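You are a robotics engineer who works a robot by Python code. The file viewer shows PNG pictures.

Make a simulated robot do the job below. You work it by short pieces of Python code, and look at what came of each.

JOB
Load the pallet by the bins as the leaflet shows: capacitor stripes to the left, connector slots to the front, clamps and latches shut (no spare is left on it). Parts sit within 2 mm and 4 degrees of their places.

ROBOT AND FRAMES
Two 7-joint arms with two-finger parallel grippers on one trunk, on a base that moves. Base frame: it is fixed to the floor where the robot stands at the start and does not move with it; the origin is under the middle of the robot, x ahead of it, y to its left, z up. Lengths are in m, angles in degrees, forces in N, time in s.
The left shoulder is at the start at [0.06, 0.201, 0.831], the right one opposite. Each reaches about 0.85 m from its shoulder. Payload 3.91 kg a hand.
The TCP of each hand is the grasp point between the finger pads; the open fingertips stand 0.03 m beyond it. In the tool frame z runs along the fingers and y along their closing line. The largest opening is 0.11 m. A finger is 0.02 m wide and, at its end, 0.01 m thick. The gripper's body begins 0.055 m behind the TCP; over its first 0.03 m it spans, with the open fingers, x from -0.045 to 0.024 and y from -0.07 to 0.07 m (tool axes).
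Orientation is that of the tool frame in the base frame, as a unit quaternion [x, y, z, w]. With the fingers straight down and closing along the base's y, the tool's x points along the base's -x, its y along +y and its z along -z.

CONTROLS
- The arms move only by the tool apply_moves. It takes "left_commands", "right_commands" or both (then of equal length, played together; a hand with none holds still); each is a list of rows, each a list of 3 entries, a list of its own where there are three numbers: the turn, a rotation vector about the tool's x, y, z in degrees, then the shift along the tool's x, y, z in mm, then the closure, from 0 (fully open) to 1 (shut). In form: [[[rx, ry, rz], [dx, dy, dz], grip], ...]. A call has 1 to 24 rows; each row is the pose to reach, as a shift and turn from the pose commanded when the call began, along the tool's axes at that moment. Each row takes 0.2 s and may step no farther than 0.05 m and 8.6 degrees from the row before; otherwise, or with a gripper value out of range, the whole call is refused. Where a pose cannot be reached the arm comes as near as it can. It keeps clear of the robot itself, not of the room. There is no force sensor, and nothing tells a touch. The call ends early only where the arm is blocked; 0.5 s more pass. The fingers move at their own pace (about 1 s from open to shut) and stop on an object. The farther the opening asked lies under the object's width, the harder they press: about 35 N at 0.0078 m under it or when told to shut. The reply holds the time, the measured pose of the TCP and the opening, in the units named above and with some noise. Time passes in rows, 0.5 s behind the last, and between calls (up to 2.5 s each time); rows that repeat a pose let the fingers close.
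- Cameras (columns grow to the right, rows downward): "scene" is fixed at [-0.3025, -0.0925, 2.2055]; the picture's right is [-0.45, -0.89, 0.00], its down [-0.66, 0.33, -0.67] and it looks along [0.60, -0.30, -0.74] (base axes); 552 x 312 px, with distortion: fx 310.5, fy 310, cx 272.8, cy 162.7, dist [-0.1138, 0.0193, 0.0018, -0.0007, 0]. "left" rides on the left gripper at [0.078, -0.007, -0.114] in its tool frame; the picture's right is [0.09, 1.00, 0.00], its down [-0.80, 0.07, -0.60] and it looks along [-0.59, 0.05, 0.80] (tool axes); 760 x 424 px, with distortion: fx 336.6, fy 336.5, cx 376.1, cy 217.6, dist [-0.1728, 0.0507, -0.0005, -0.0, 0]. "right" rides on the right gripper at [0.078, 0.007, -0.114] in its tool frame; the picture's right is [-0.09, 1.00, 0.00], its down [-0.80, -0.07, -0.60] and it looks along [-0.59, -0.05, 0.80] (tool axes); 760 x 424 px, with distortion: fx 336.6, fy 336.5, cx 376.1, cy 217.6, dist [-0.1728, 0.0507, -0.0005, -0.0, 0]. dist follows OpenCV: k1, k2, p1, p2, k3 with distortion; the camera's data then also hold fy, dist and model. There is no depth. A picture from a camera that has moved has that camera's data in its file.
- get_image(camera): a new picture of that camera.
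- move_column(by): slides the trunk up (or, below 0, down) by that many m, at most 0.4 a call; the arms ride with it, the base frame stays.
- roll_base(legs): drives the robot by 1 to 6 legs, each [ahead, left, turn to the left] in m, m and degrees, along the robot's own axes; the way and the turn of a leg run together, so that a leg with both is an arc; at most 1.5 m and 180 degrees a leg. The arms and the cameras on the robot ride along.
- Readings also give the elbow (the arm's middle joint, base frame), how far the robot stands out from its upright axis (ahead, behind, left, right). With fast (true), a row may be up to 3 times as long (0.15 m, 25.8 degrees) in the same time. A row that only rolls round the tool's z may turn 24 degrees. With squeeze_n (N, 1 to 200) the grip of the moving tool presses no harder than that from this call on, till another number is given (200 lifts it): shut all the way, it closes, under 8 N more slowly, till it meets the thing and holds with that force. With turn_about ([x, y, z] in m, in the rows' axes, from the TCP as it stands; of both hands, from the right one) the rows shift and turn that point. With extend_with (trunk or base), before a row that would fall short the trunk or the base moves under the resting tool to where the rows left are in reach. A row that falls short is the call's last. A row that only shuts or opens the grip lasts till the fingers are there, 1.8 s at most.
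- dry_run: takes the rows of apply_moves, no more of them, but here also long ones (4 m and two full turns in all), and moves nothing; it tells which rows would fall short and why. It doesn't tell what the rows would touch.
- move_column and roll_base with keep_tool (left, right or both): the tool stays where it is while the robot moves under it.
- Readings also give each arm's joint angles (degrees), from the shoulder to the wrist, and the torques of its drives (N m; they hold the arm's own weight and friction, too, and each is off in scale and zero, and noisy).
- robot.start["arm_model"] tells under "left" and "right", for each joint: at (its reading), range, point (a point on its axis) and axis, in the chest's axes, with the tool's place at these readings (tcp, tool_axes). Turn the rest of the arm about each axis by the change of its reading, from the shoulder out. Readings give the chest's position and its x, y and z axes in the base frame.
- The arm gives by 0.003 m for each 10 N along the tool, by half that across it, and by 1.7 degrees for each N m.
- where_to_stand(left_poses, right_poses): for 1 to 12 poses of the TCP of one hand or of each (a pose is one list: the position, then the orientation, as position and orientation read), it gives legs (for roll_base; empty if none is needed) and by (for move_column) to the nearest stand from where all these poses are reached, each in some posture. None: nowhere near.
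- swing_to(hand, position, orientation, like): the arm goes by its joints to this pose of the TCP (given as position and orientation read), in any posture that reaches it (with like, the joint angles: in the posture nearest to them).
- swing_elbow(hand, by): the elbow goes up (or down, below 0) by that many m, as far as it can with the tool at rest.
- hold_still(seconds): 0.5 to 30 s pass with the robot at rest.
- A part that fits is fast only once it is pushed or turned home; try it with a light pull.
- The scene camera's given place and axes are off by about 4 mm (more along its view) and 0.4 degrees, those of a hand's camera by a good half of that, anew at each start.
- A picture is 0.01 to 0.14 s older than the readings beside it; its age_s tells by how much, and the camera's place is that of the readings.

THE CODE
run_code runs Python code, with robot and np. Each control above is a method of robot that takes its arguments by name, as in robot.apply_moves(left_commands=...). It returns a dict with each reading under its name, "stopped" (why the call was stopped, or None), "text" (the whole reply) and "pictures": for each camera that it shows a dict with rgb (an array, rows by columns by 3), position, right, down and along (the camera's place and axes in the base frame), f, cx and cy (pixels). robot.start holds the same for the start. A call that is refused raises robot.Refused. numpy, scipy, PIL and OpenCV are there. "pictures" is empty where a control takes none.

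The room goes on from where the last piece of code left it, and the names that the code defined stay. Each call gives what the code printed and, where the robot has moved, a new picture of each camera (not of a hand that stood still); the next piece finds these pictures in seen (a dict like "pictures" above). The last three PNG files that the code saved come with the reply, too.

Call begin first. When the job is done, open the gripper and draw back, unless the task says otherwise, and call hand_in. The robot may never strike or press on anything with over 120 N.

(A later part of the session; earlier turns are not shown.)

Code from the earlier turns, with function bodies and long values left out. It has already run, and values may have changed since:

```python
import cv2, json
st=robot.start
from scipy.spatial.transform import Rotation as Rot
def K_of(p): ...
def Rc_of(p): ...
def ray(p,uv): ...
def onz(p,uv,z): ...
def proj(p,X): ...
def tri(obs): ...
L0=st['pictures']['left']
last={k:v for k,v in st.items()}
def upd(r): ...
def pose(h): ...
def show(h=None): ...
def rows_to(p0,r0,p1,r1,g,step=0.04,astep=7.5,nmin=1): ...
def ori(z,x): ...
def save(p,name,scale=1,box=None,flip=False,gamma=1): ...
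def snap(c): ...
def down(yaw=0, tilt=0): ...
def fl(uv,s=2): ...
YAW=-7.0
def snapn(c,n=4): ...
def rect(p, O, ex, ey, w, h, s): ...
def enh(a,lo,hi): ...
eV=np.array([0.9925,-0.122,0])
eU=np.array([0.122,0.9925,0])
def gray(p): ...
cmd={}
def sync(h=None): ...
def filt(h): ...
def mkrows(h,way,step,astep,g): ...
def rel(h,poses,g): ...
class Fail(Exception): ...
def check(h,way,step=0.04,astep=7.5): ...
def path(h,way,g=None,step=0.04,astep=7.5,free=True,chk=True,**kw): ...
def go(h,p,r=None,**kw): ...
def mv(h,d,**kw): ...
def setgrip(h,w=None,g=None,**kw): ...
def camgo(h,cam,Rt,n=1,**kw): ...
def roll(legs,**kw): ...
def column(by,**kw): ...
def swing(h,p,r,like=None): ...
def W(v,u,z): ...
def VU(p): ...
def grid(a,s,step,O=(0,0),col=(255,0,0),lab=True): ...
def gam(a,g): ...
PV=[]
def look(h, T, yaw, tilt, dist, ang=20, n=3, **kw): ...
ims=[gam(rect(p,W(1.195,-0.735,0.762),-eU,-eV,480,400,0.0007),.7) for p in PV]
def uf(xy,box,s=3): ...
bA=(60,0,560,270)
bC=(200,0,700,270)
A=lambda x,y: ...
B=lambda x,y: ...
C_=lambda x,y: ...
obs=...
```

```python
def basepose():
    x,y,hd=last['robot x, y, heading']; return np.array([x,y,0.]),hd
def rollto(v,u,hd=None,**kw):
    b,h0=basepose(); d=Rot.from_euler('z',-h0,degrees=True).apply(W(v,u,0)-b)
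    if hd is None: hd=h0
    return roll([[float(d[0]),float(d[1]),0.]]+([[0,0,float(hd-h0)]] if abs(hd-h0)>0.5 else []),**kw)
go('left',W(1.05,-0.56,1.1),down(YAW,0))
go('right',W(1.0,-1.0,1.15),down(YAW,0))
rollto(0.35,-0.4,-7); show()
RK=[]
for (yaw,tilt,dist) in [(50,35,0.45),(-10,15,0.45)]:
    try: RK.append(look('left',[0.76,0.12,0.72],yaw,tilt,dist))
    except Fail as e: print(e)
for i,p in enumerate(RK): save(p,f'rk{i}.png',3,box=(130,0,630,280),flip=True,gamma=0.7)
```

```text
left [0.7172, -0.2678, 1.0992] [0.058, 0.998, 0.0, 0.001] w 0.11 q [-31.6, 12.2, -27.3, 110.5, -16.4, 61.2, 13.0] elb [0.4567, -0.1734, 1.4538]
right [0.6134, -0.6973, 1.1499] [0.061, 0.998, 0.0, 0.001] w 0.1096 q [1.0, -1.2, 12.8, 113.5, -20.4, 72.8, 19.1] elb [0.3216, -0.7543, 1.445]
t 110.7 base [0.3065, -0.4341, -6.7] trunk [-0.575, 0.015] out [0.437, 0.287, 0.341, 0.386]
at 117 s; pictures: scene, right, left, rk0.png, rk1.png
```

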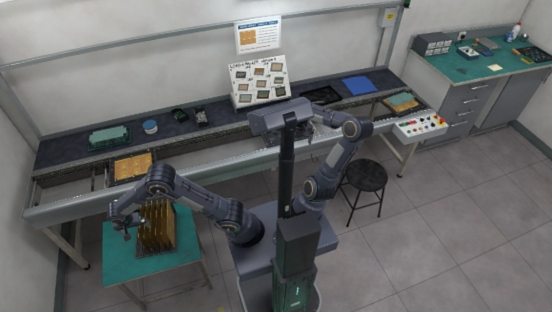

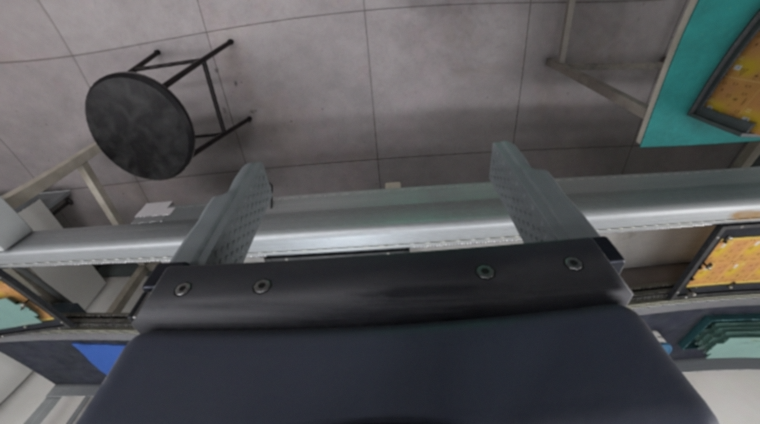

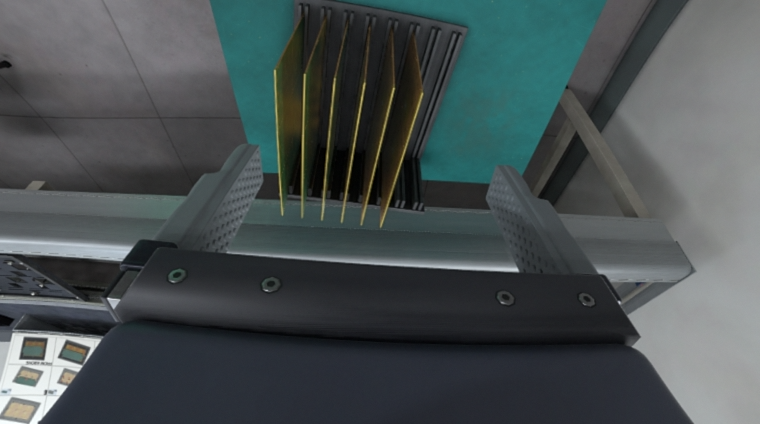

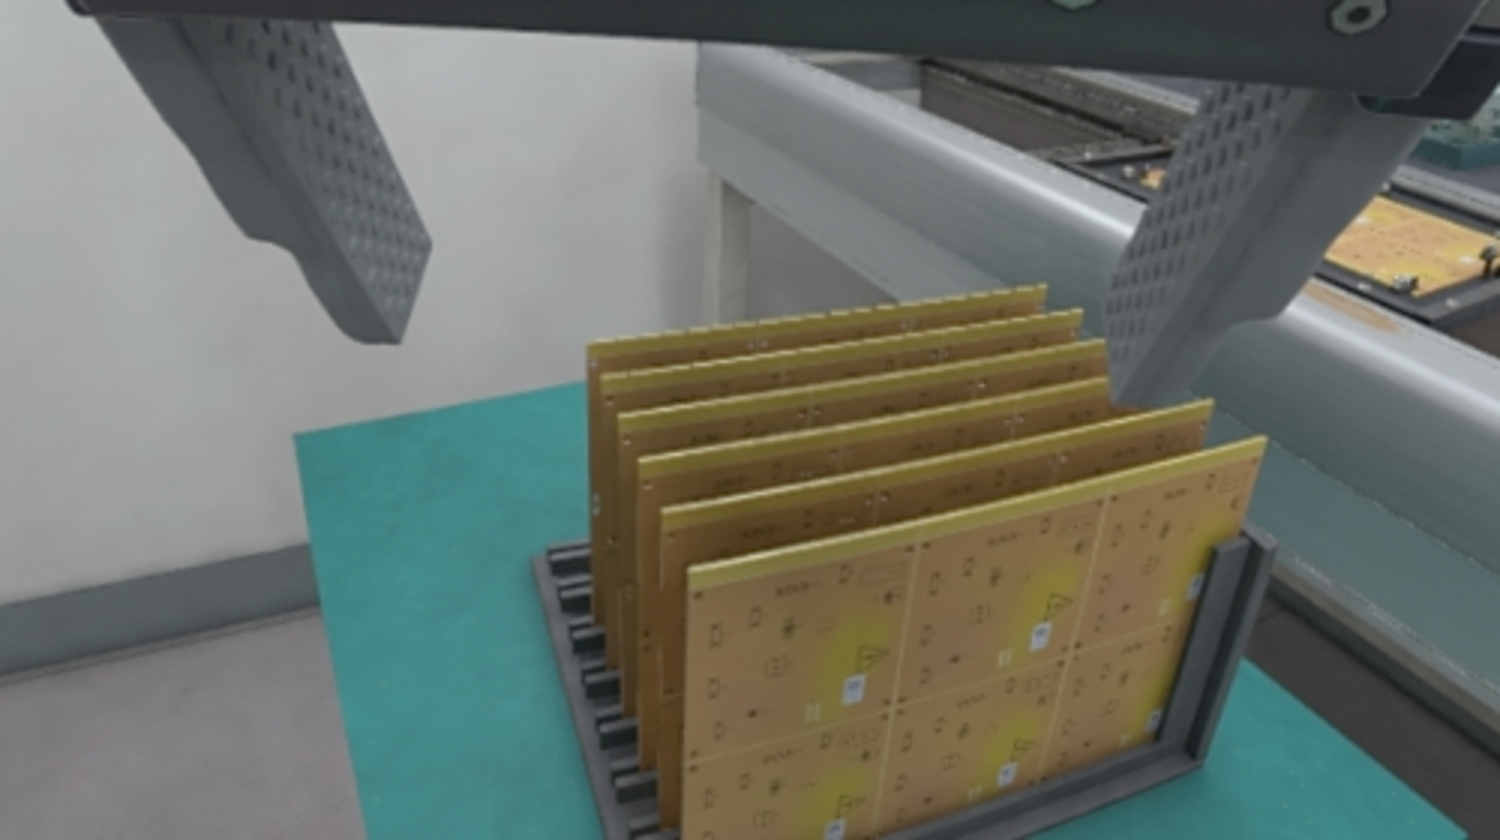

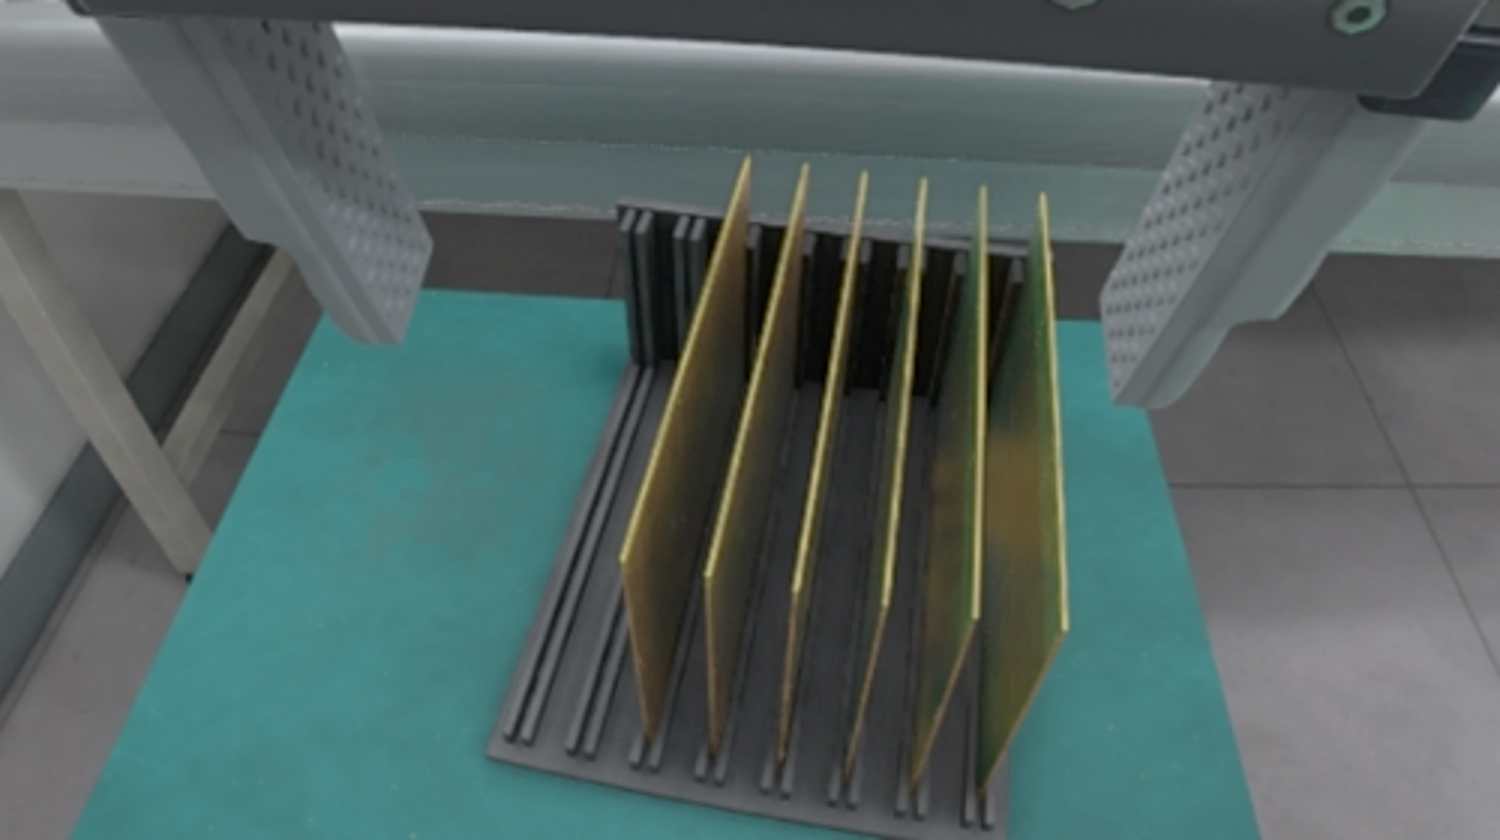

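```python
bS=(130,0,630,280)
TL,e=tri([(RK[0],uf((688,567),bS)),(RK[1],uf((1065,629),bS))]);print(TL,e)
TR,e=tri([(RK[0],uf((1266,436),bS)),(RK[1],uf((1043,194),bS))]);print(TR,e,np.linalg.norm(TR-TL))
TL2,e=tri([(RK[0],uf((661,509),bS)),(RK[1],uf((976,617),bS))]);print(TL2,e)
TR2,e=tri([(RK[0],uf((1213,399),bS)),(RK[1],uf((983,186),bS))]);print(TR2,e)
print('rackwall',tri([(RK[0],uf((1276,545),bS)),(RK[1],uf((1052,250),bS))]))
print('cart',tri([(RK[0],uf((294,436),bS)),(L0,(495,152))]))
print('BL',onz(RK[1],uf((982,795),bS),TL[2]-0.165))
dx=(TR-TL);dx[2]=0;dx/=np.linalg.norm(dx);pyaw=np.degrees(np.arctan2(dx[1],dx[0]));print(pyaw)
Rg=down(pyaw,90);Pg=TL+np.array([0,0,-0.04])+dx*(0.018-0.03)
print(Pg)
print(check('left',[(Pg-0.08*dx+[0,0,0.15],down(pyaw,60)),(Pg-0.06*dx,Rg),(Pg,Rg),(Pg+[0,0,0.15],Rg)]))
print(robot.where_to_stand(left_poses=[list(Pg-0.06*dx)+list(Rg.as_quat()),list(Pg)+list(Rg.as_quat()),list(Pg+[0,0,0.15])+list(Rg.as_quat())]))
```

```text
[0.6545 0.042  0.7758] [[-0.4, 0.3], [-0.0, -0.4]]
[ 0.8829 -0.0201  0.7747] [[-0.1, 0.1], [0.0, -0.1]] 0.23665054240976435
[0.6624 0.0707 0.7756] [[-0.4, 0.3], [-0.0, -0.5]]
[0.8912 0.0092 0.7747] [[-0.1, 0.1], [0.0, -0.1]]
rackwall (array([ 0.8874, -0.0356,  0.7301]), [[-0.8, 0.9], [0.2, -0.9]])
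cart (array([0.6088, 0.4654, 0.5935]), [[0.5, -0.4], [0.0, 0.8]])
BL [0.6578 0.039  0.6108]
-15.201705695330372
[0.643  0.0451 0.7358]
every row is in reach
{'stopped': None, 'text': 'legs: []\nby: -0.1', 'legs': [], 'by': -0.1, 'pictures': {}}
at 117 s; pictures: scene
```

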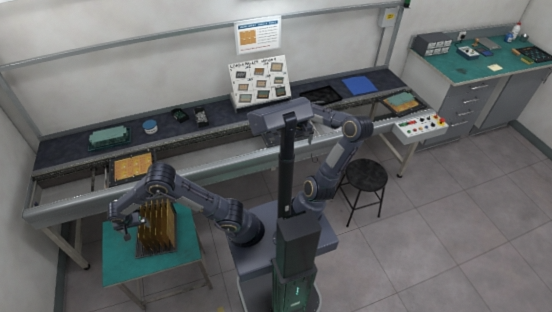

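```python
path('left',[(Pg-0.10*dx+[0,0,0.17],down(pyaw,55)),(Pg-0.09*dx+[0,0,0.05],Rg),(Pg-0.058*dx,Rg)],g=1-0.02/0.11)
show(); p=snapn('left',3); PG1=p
def mark(p,Xs,box=(130,0,630,280),s=3,flip=True,gamma=0.8,lines=(),col=(255,0,0)):
    a=gam(p['rgb'][box[1]:box[3],box[0]:box[2]],gamma); a=cv2.resize(a,None,fx=s,fy=s,interpolation=cv2.INTER_CUBIC)
    f=lambda X:((proj(p,X)-box[:2]+.5)*s-.5)
    if len(Xs):
        for q in f(Xs): cv2.circle(a,(int(q[0]*16),int(q[1]*16)),3*16,col,1,cv2.LINE_AA,4)
    for L in lines:
        L=np.array(L);L=np.vstack([np.linspace(L[i],L[i+1],6) for i in range(len(L)-1)])
        cv2.polylines(a,[(f(L)*16).astype(np.int32)],False,col,1,cv2.LINE_AA,4)
    return np.ascontiguousarray(a[::-1,::-1]) if flip else a
save(mark(p,[TL,TL-[0,0,.04],TL-[0,0,.08],TL2,TR]),'a.png')
```

```text
left [0.5867, 0.0602, 0.7357] [0.092, 0.7, -0.093, 0.702] w 0.0199 q [102.9, 85.6, 12.6, 69.7, -114.5, -85.1, 7.8] elb [0.3504, 0.0795, 1.0436]
right [0.6129, -0.696, 1.1511] [0.061, 0.998, -0.001, 0.001] w 0.1096 q [1.0, -1.0, 12.8, 113.8, -20.4, 72.4, 19.1] elb [0.321, -0.7591, 1.448]
t 119.5 base [0.3066, -0.4342, -6.7] trunk [-0.575, 0.015] out [0.384, 0.287, 0.604, 0.384]
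at 120 s; pictures: scene, left, a.png
```

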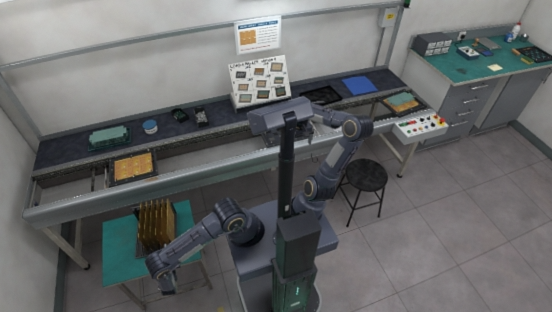

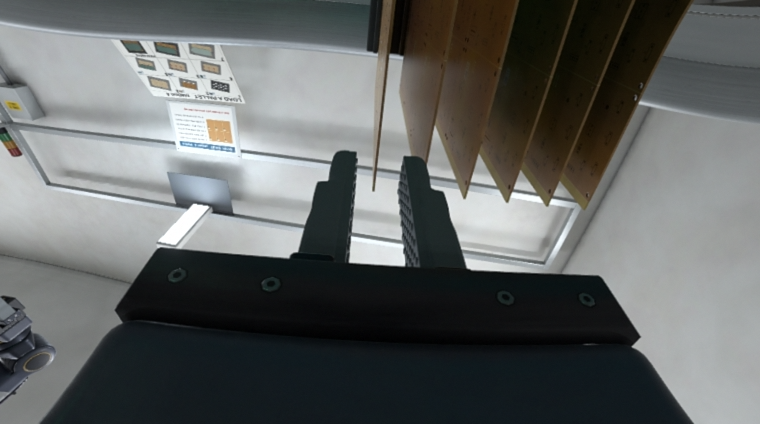

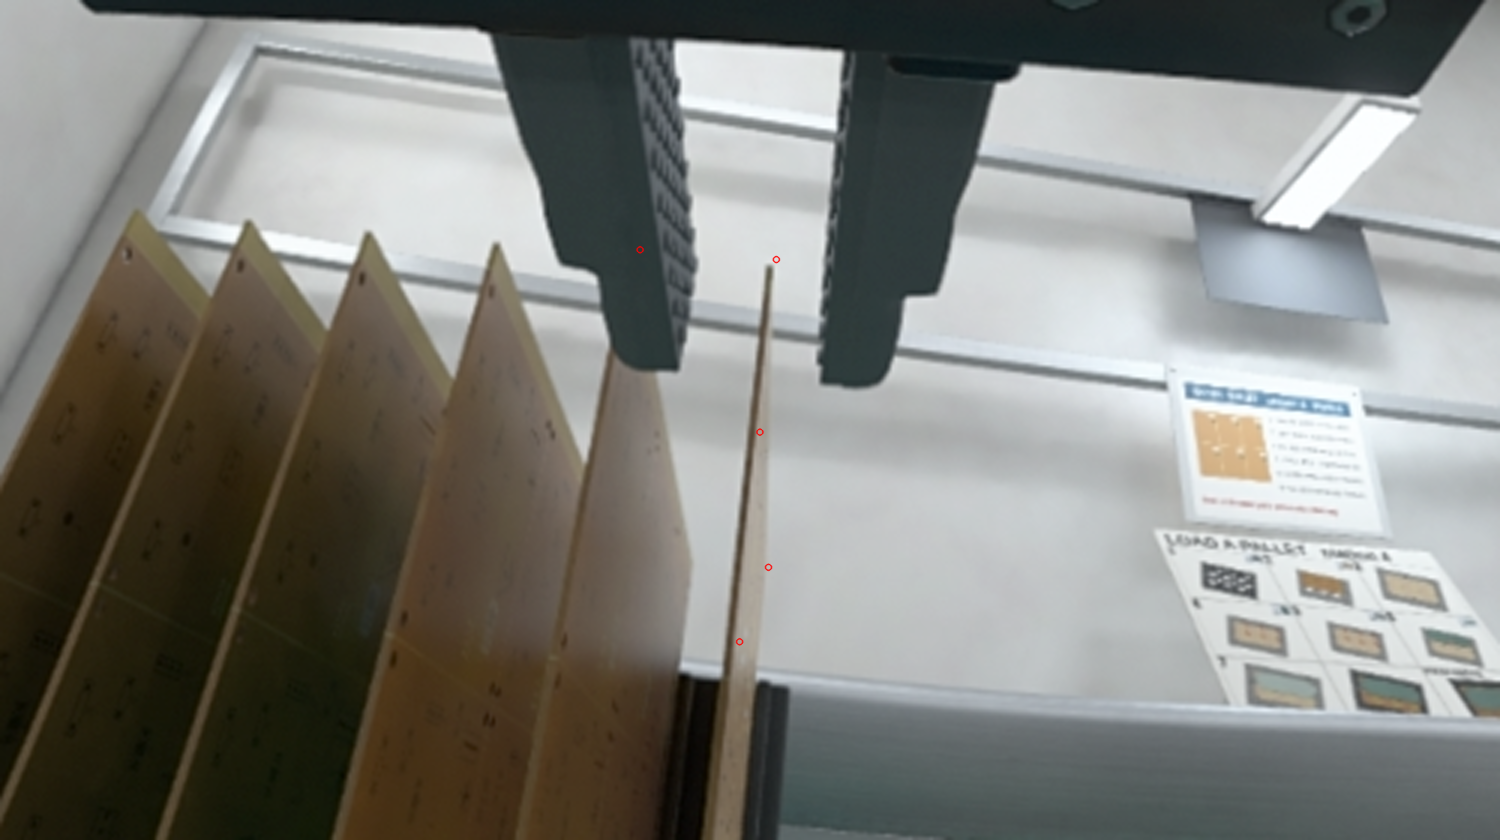

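```python
ny=np.cross([0,0,1.],dx)
go('left',Pg+0.001*ny,Rg,step=0.02)
p=snapn('left',3);PG2=p
save(mark(p,[TL,TL-[0,0,.04],TL-[0,0,.08],TL2,TR]),'a.png'); show('left')
```

```text
left [0.6425, 0.0439, 0.736] [0.091, 0.701, -0.093, 0.701] w 0.0199 q [98.1, 85.5, 15.9, 72.5, -111.0, -78.9, 6.1] elb [0.3759, 0.0818, 1.0395]
t 120.5 base [0.3066, -0.4342, -6.7] trunk [-0.575, 0.015] out [0.384, 0.287, 0.594, 0.384]
at 121 s; pictures: scene, left, a.png
```

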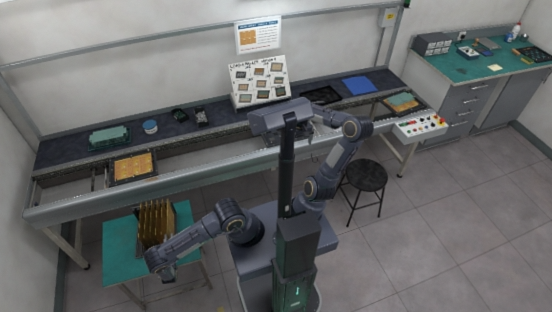

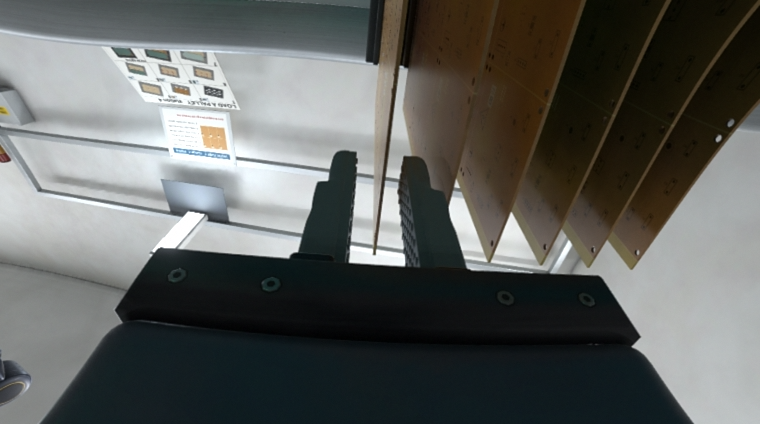

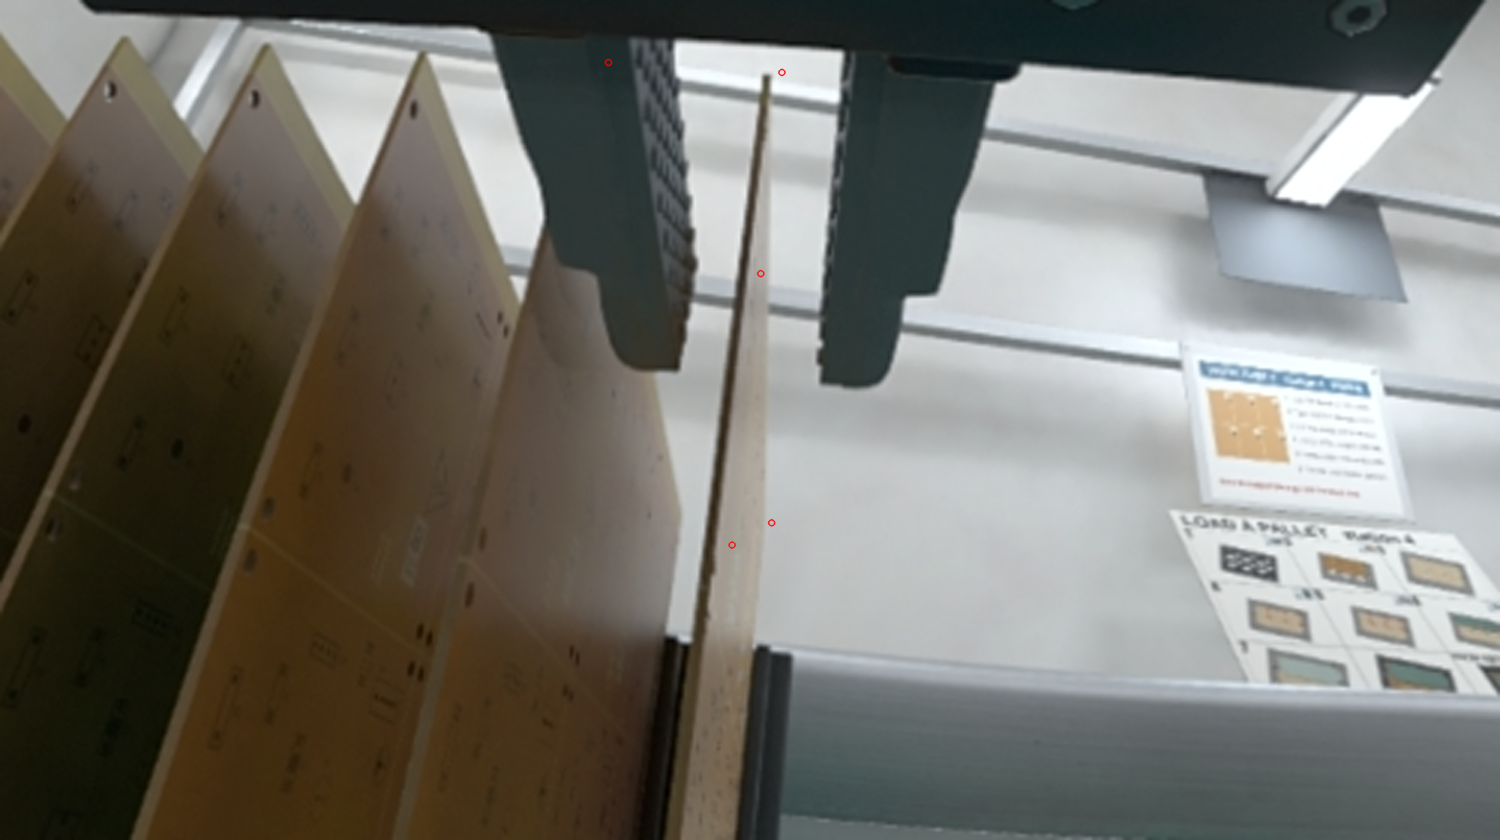

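```python
mv('left',0.001*ny)
print(setgrip('left',g=1.0))
pa=snapn('left',2)
mv('left',[0,0,0.025],step=0.008)
p=snapn('left',2);show('left')
save(np.hstack([mark(pa,[],box=(260,0,500,280)),mark(p,[],box=(260,0,500,280))]),'a.png')
```

```text
0.001
left [0.6428, 0.0461, 0.7617] [0.093, 0.703, -0.093, 0.699] w 0.001 q [98.5, 81.1, 16.0, 77.7, -110.1, -78.1, 5.4] elb [0.3782, 0.0865, 1.0662]
t 123.1 base [0.3066, -0.4342, -6.7] trunk [-0.575, 0.015] out [0.384, 0.287, 0.595, 0.384]
at 123 s; pictures: scene, left, a.png
```

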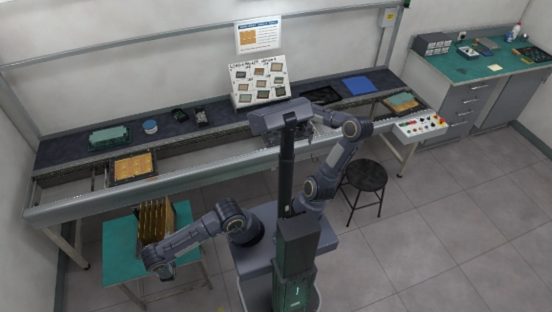

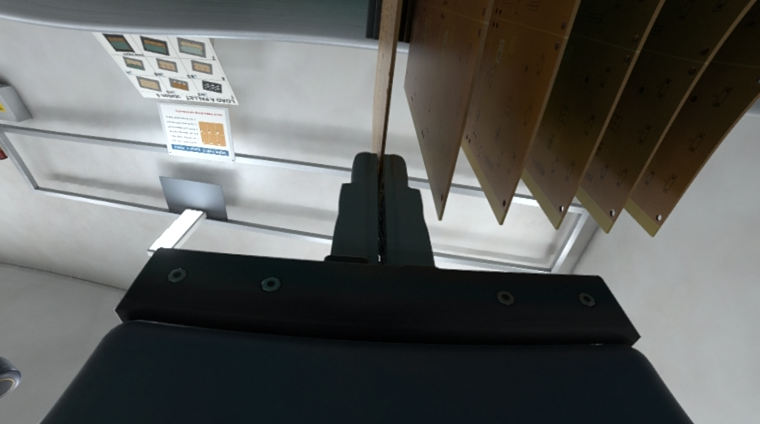

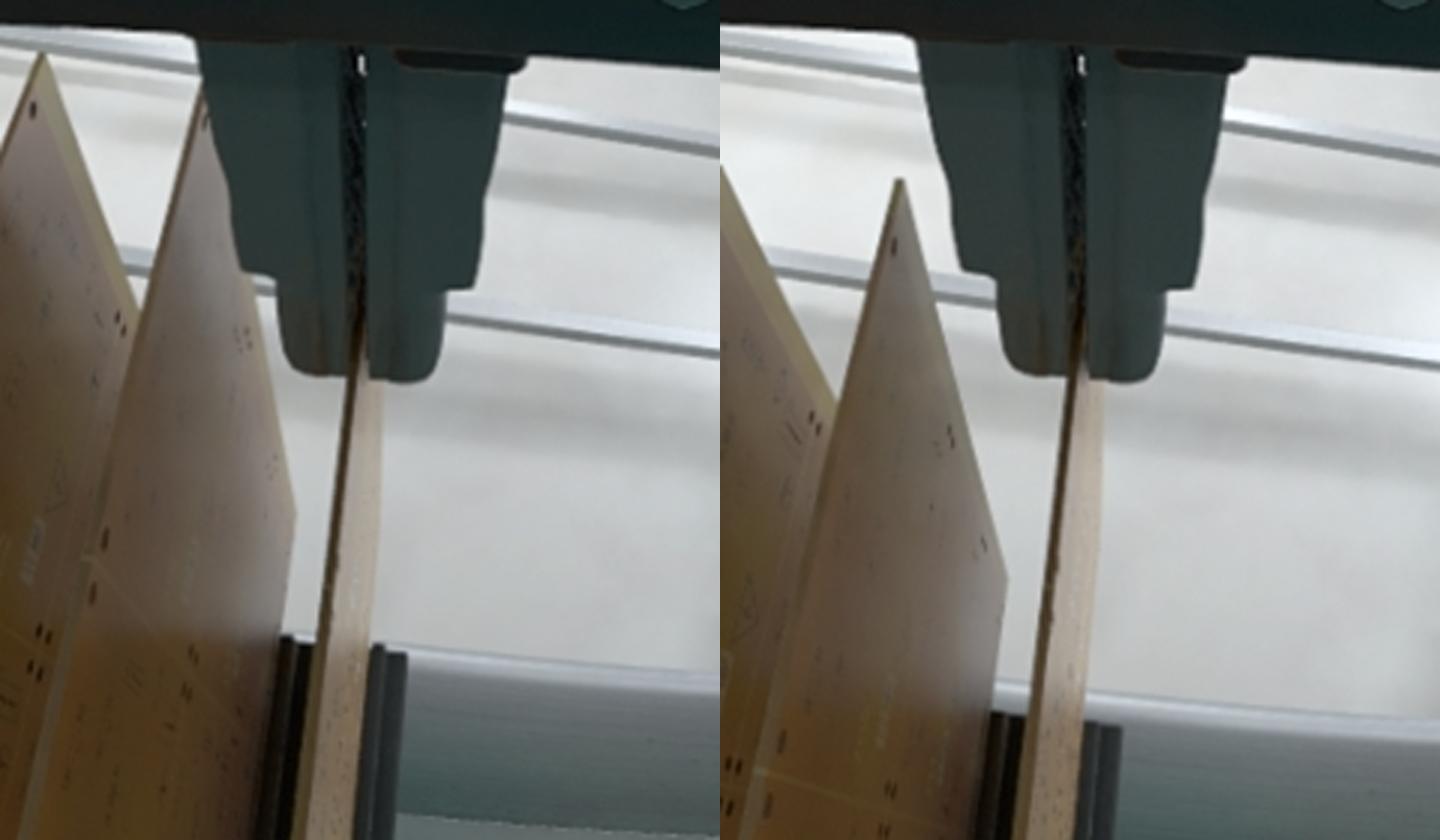

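```python
P=cmd['left'][0]
path('left',[(P-0.02*dx+[0,0,0.02],None),(P-0.02*dx+[0,0,0.27],None)],step=0.02)
show()
```

```text
left [0.6233, 0.049, 1.0305] [0.093, 0.702, -0.096, 0.699] w 0.001 q [107.5, 35.0, 21.5, 111.9, -105.2, -82.1, 17.0] elb [0.3637, 0.0301, 1.3301]
right [0.6128, -0.6965, 1.1511] [0.061, 0.998, -0.001, 0.001] w 0.1096 q [1.0, -1.1, 12.8, 113.6, -20.4, 72.7, 19.1] elb [0.3204, -0.7612, 1.4495]
t 126.5 base [0.3066, -0.4342, -6.7] trunk [-0.575, 0.015] out [0.384, 0.287, 0.604, 0.384]
at 127 s; pictures: scene, left
```

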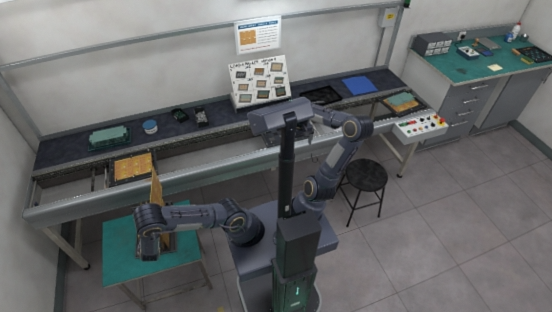

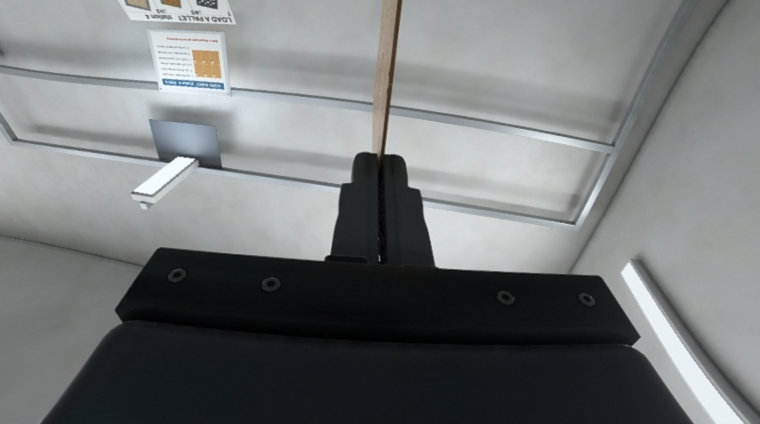

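```python
Lc=seen['left']
print('lamp front',[ (VU(x) if i==0 else x) for i,x in enumerate(tri([(PG1,(164,245)),(Lc,(142,198))]))])
print('lamp back',[ (VU(x) if i==0 else x) for i,x in enumerate(tri([(PG1,(200,205)),(Lc,(185,158))]))])
AM={h:{k:np.array(v,float) for k,v in st['arm_model'][h].items() if k!='slides'} for h in('left','right')}
for h in AM: AM[h]['axis']/=np.linalg.norm(AM[h]['axis'],axis=1)[:,None]
def rodr(a,t):
    K=np.array([[0,-a[2],a[1]],[a[2],0,-a[0]],[-a[1],a[0],0]]);return np.eye(3)+np.sin(t)*K+(1-np.cos(t))*K@K
def chest(): return np.array(last['chest position'],float),Rot.from_matrix(np.array(last['chest axes'],float).T).as_matrix()
def fk(h,q,ch=None):
    m=AM[h];t,R=chest() if ch is None else ch;pts=[];axs=[]
    for i in range(7):
        pts.append(R@m['point'][i]+t);axs.append(R@m['axis'][i])
        Ri=rodr(m['axis'][i],np.radians(q[i]-m['at'][i]));t=t+R@(m['point'][i]-Ri@m['point'][i]);R=R@Ri
    return R@m['tcp']+t,R@m['tool_axes'].T,np.array(pts),np.array(axs)
def ik(h,P,Rr,q0,ch=None,it=60,center=0.02):
    q=np.array(q0,float);lo,hi=AM[h]['range'].T;Rm=Rr.as_matrix();ch=chest() if ch is None else ch
    for k in range(it):
        p,R,pts,axs=fk(h,q,ch);e=np.r_[P-p,0.25*Rot.from_matrix(Rm@R.T).as_rotvec()]
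        J=np.vstack([np.cross(axs,p-pts).T,0.25*axs.T])
        Ji=J.T@np.linalg.inv(J@J.T+1e-4*np.eye(6));x=(q-(lo+hi)/2)/((hi-lo)/2)
        dq=Ji@e+((np.eye(7)-Ji@J)@(-x**7*0.3-center*x) if k<it-8 else 0)
        dq*=min(1,0.3/(np.abs(dq).max()+1e-9));q=np.clip(q+np.degrees(dq),lo+1,hi-1)
        if k>12 and np.abs(dq).max()<2e-3 and np.linalg.norm(e)<3e-4: break
    p,R,pts,axs=fk(h,q,ch);e=np.r_[P-p,0.25*Rot.from_matrix(Rm@R.T).as_rotvec()]
    return q,np.linalg.norm(e),pts
def chest_at(v,u,hd,z=1.13): return W(v,u,z),Rot.from_euler('z',hd,degrees=True).as_matrix()
for h in('left','right'): print(fk(h,last[h+'_joint angles'])[0],last[h+'_position'])
PYAW=-7.8
ea=Rot.from_euler('z',PYAW,degrees=True).apply([0,-1,0]);eb=Rot.from_euler('z',PYAW,degrees=True).apply([1,0,0]);ez=np.array([0,0,1.])
def flat(th): return ori(ea*np.cos(np.radians(th))-ez*np.sin(np.radians(th)),-eb)
for base in [(0.65,-0.62,-7),(0.75,-0.62,-7),(0.75,-0.7,-7),(0.75,-0.5,-7)]:
    q=last['left_joint angles']
    for P,Rr in [(W(1.1,-0.5,1.0),ori(eb+ea,-ez-eb)),(W(1.2,-0.55,0.95),flat(5)),(W(1.25,-0.603,0.79),flat(7)),(W(1.25,-0.59,0.8),flat(50))]:
        q,e,pts=ik('left',P,Rr,q,chest_at(*base)); print(base,np.round(q),round(e,4),VU(pts[3]))
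```

```text
lamp front [array([ 1.4505, -0.9351,  1.7491]), [[0.8, -0.4], [-0.9, 0.4]]]
lamp back [array([ 1.7141, -0.879 ,  1.683 ]), [[0.5, -0.1], [-0.5, 0.1]]]
[0.6217 0.0499 1.0314] [0.6233, 0.049, 1.0305]
[ 0.6111 -0.6967  1.1518] [0.6128, -0.6965, 1.1511]
(0.65, -0.62, -7) [ 50.  57.  30. 128. -73. -52.  13.] 0.0 [ 0.8901 -0.1506  1.2277]
(0.65, -0.62, -7) [   8.   70.  -10.   72. -109.  -84.  125.] 0.0001 [ 1.023  -0.3352  1.2225]
(0.65, -0.62, -7) [   9.  104.  -16.   29. -102.  -86.  135.] 0.0002 [ 1.0328 -0.3993  1.0365]
(0.65, -0.62, -7) [ -17.   89.  -44.   57. -102.  -65.  141.] 0.0001 [ 1.0317 -0.5089  1.1723]
(0.75, -0.62, -7) [ 61.  59.  24. 143. -79. -57.  -1.] 0.0 [ 0.9497 -0.1218  1.2092]
(0.75, -0.62, -7) [  12.   62.   -8.   97. -111.  -78.  110.] 0.0 [ 1.1001 -0.3065  1.2597]
(0.75, -0.62, -7) [  10.   91.  -10.   66. -106.  -78.  111.] 0.0001 [ 1.1418 -0.3673  1.1047]
(0.75, -0.62, -7) [ -19.   77.  -33.   86. -101.  -53.  122.] 0.0 [ 1.1199 -0.496   1.2372]
(0.75, -0.7, -7) [ 63.  46.  13. 136. -98. -66.  21.] 0.0 [ 0.9181 -0.2143  1.2766]
(0.75, -0.7, -7) [  19.   60.  -11.   92. -119.  -86.  112.] 0.0 [ 1.0848 -0.3501  1.2566]
(0.75, -0.7, -7) [  17.   89.  -13.   63. -111.  -85.  113.] 0.0001 [ 1.1319 -0.4037  1.1025]
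(0.75, -0.7, -7) [ -12.   76.  -38.   86. -104.  -59.  117.] 0.0 [ 1.1286 -0.5369  1.2326]
(0.75, -0.5, -7) [ 38.  80.  31. 144. -47. -69. -31.] 0.0 [ 1.072  -0.0872  1.1159]
(0.75, -0.5, -7) [ 43.  90.  57.  98.   1.  31. -23.] 0.0 [ 1.0573 -0.0832  1.0528]
(0.75, -0.5, -7) [ 19. 101.  28.  63.  42.  49. -56.] 0.0 [ 1.1232 -0.2199  1.0347]
(0.75, -0.5, -7) [ -6.  79.   8.  79.  31.  24. -22.] 0.0 [ 1.138  -0.308   1.2057]
at 127 s; pictures: none, as the robot has not moved
```

```python
R1_=ori(eb+ea,-ez-0.5*eb)
way=[(W(0.75,0.0,1.05),R1_),(W(0.88,-0.2,1.03),flat(5))]
print(check('left',way))
path('left',way,step=0.03,astep=6)
show()
```

```text
every row is in reach
left [0.8472, -0.3051, 1.0303] [0.049, 0.735, -0.675, -0.044] w 0.001 q [34.7, 56.1, 17.2, 76.0, -136.3, -84.3, 139.0] elb [0.6404, -0.0574, 1.2543]
right [0.6132, -0.6967, 1.151] [0.061, 0.998, -0.001, 0.001] w 0.1096 q [0.9, -1.4, 12.9, 113.6, -20.3, 72.8, 19.0] elb [0.3184, -0.7611, 1.4473]
t 131.4 base [0.3066, -0.4342, -6.7] trunk [-0.575, 0.015] out [0.581, 0.287, 0.489, 0.385]
at 131 s; pictures: scene, left
```

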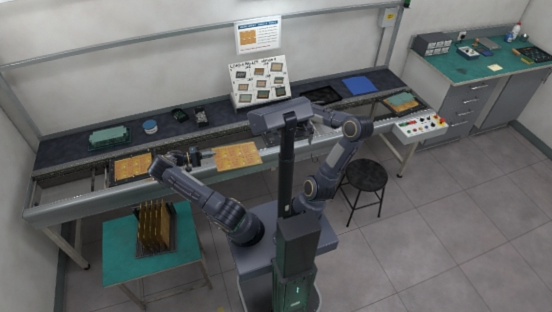

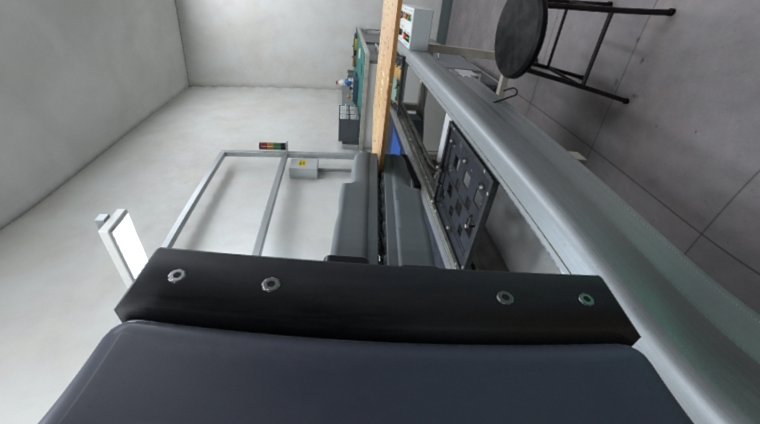

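```python
rollto(0.73,-0.66); show()
print(VU(cmd['left'][0]),VU(cmd['right'][0]))
PC=W(1.2035,-0.7315,0.7605)   # pocket centre (first estimate), at the ledge
def PW(a,b,z=0): return PC+a*ea+b*eb+z*ez
def PL(X): d=np.array(X)-PC; return np.array([d@ea,d@eb,d@ez]).T
go('left',PW(-0.1175-0.012,0.045,0.10),flat(5),step=0.03)
RV=[]
RV.append(look('right',PW(0.03,0,0.03),40,0,0.36))
show()
save(RV[0],'a.png',3,box=bS,flip=True,gamma=0.7)
```

```text
left [1.1817, -0.6182, 1.0303] [0.049, 0.736, -0.673, -0.046] w 0.001 q [34.5, 56.1, 17.1, 76.0, -136.4, -84.2, 139.2] elb [0.9736, -0.3706, 1.2521]
right [0.9466, -1.0084, 1.1506] [0.06, 0.998, 0.0, 0.001] w 0.1096 q [0.9, -1.3, 12.9, 113.6, -20.3, 72.8, 19.0] elb [0.6523, -1.0695, 1.4471]
t 134.5 base [0.6348, -0.7493, -6.7] trunk [-0.575, 0.015] out [0.581, 0.287, 0.488, 0.385]
[ 1.2483 -0.4694  1.0303] [ 1.0625 -0.8854  1.1506]
left [1.1674, -0.75, 0.8614] [0.049, 0.737, -0.673, -0.044] w 0.001 q [27.1, 81.8, 16.7, 69.7, -134.7, -68.2, 125.9] elb [1.0341, -0.4333, 1.125]
right [1.0723, -0.936, 1.0155] [-0.341, 0.94, -0.001, 0.001] w 0.1096 q [-1.5, 33.4, 15.8, 102.9, -34.9, 55.5, -8.7] elb [0.8476, -1.0671, 1.3971]
t 138.6 base [0.6348, -0.7492, -6.7] trunk [-0.575, 0.015] out [0.582, 0.287, 0.439, 0.365]
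at 139 s; pictures: scene, right, left, a.png
```

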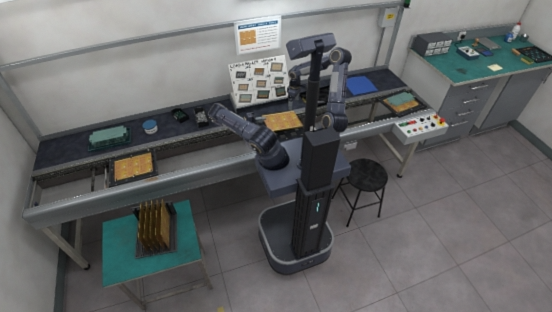

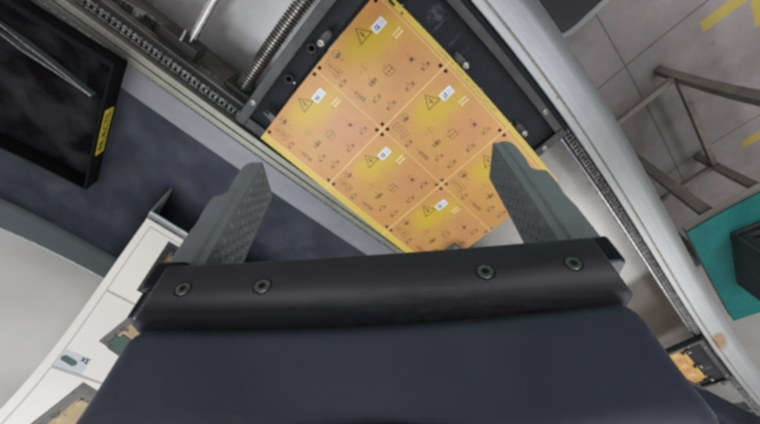

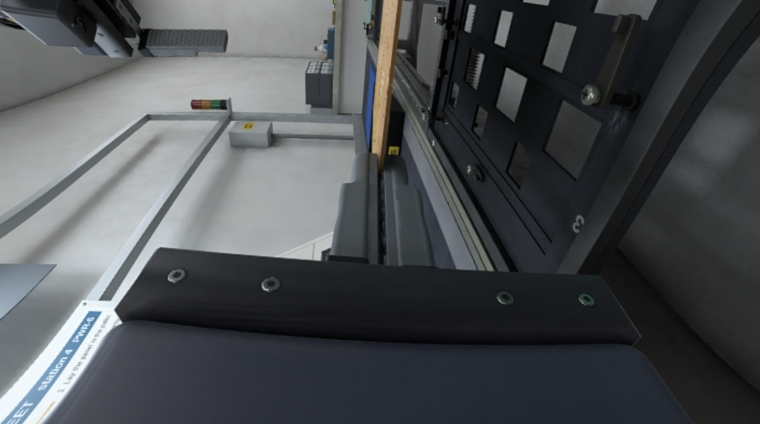

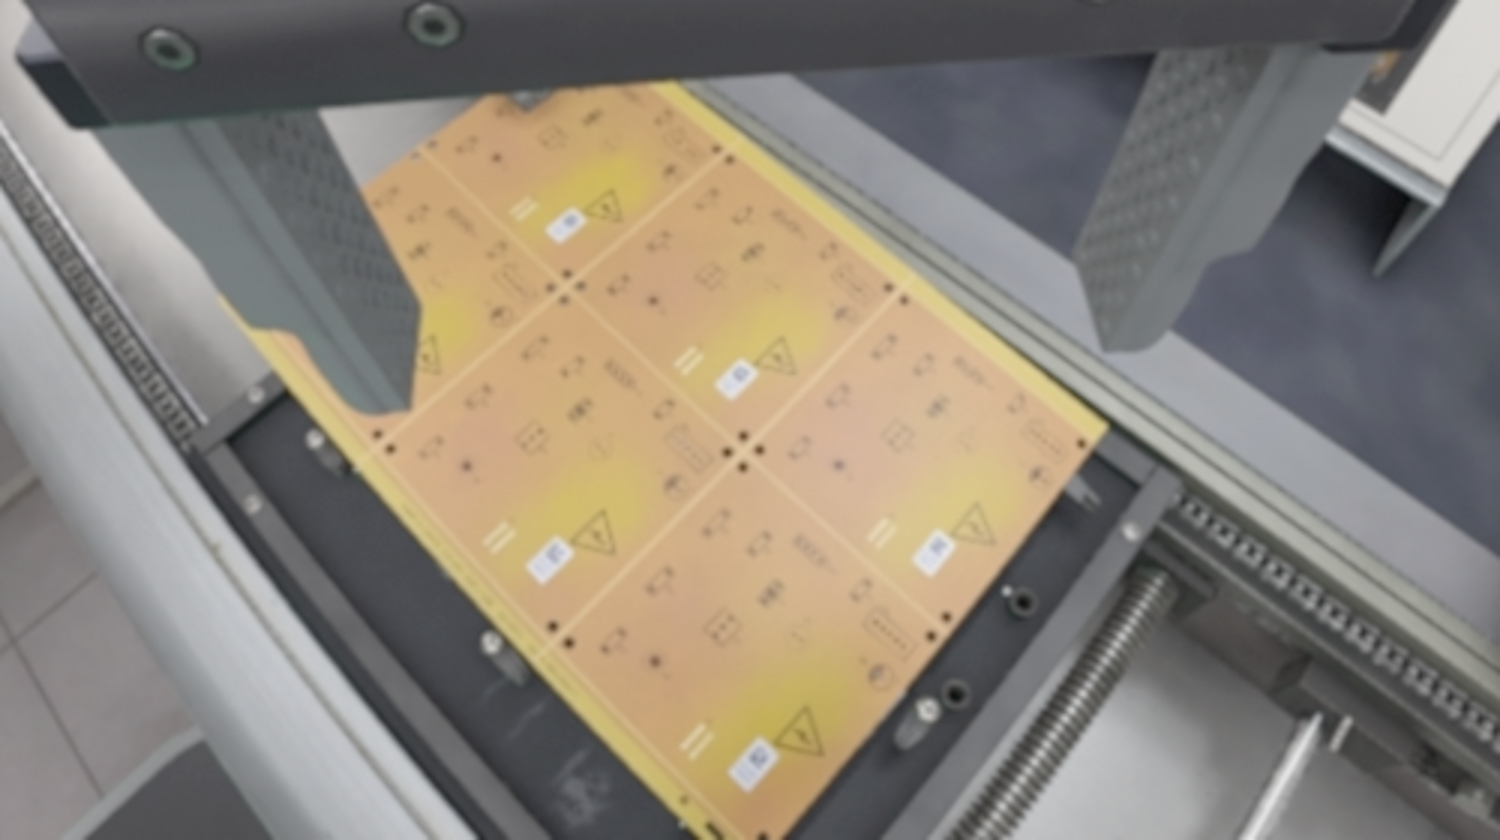

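```python
RV[0]=snapn('right',3)
RV.append(look('right',PW(0.02,-0.01,0.03),-8,5,0.40))
RV.append(look('right',PW(0.04,0,0.03),85,10,0.38))
show('right')
Pl,Rl=cmd['left'];Ml=Rl.as_matrix()
def panelpt(a,b): # a from the left edge, b from the back edge toward the front; top face
    Pl,Rl=cmd['left']; return Pl+Rl.apply([-0.040+b,-0.0008,0.012+a])
ims=[rect(p,panelpt(0.1175,0.085),Ml[:,2],Ml[:,0],700,520,0.0004) for p in RV]
ims=[grid(a,0.0004,0.02,(0.1175,0.085)) for a in ims]
ims2=[gam(rect(p,PW(0,0,0.009),ea,-eb,700,520,0.0005),.6) for p in RV]
save(np.vstack([np.hstack([ims[i],ims2[i]]) for i in range(3)]),'a.png')
```

```text
right [1.0994, -1.0047, 1.0222] [-0.674, 0.734, 0.061, 0.064] w 0.1096 q [20.3, 34.4, 28.2, 94.9, -29.9, 58.8, -71.1] elb [0.8336, -1.1328, 1.3705]
t 143.6 base [0.6348, -0.7492, -6.7] trunk [-0.575, 0.015] out [0.582, 0.287, 0.439, 0.436]
at 144 s; pictures: scene, right, a.png
```

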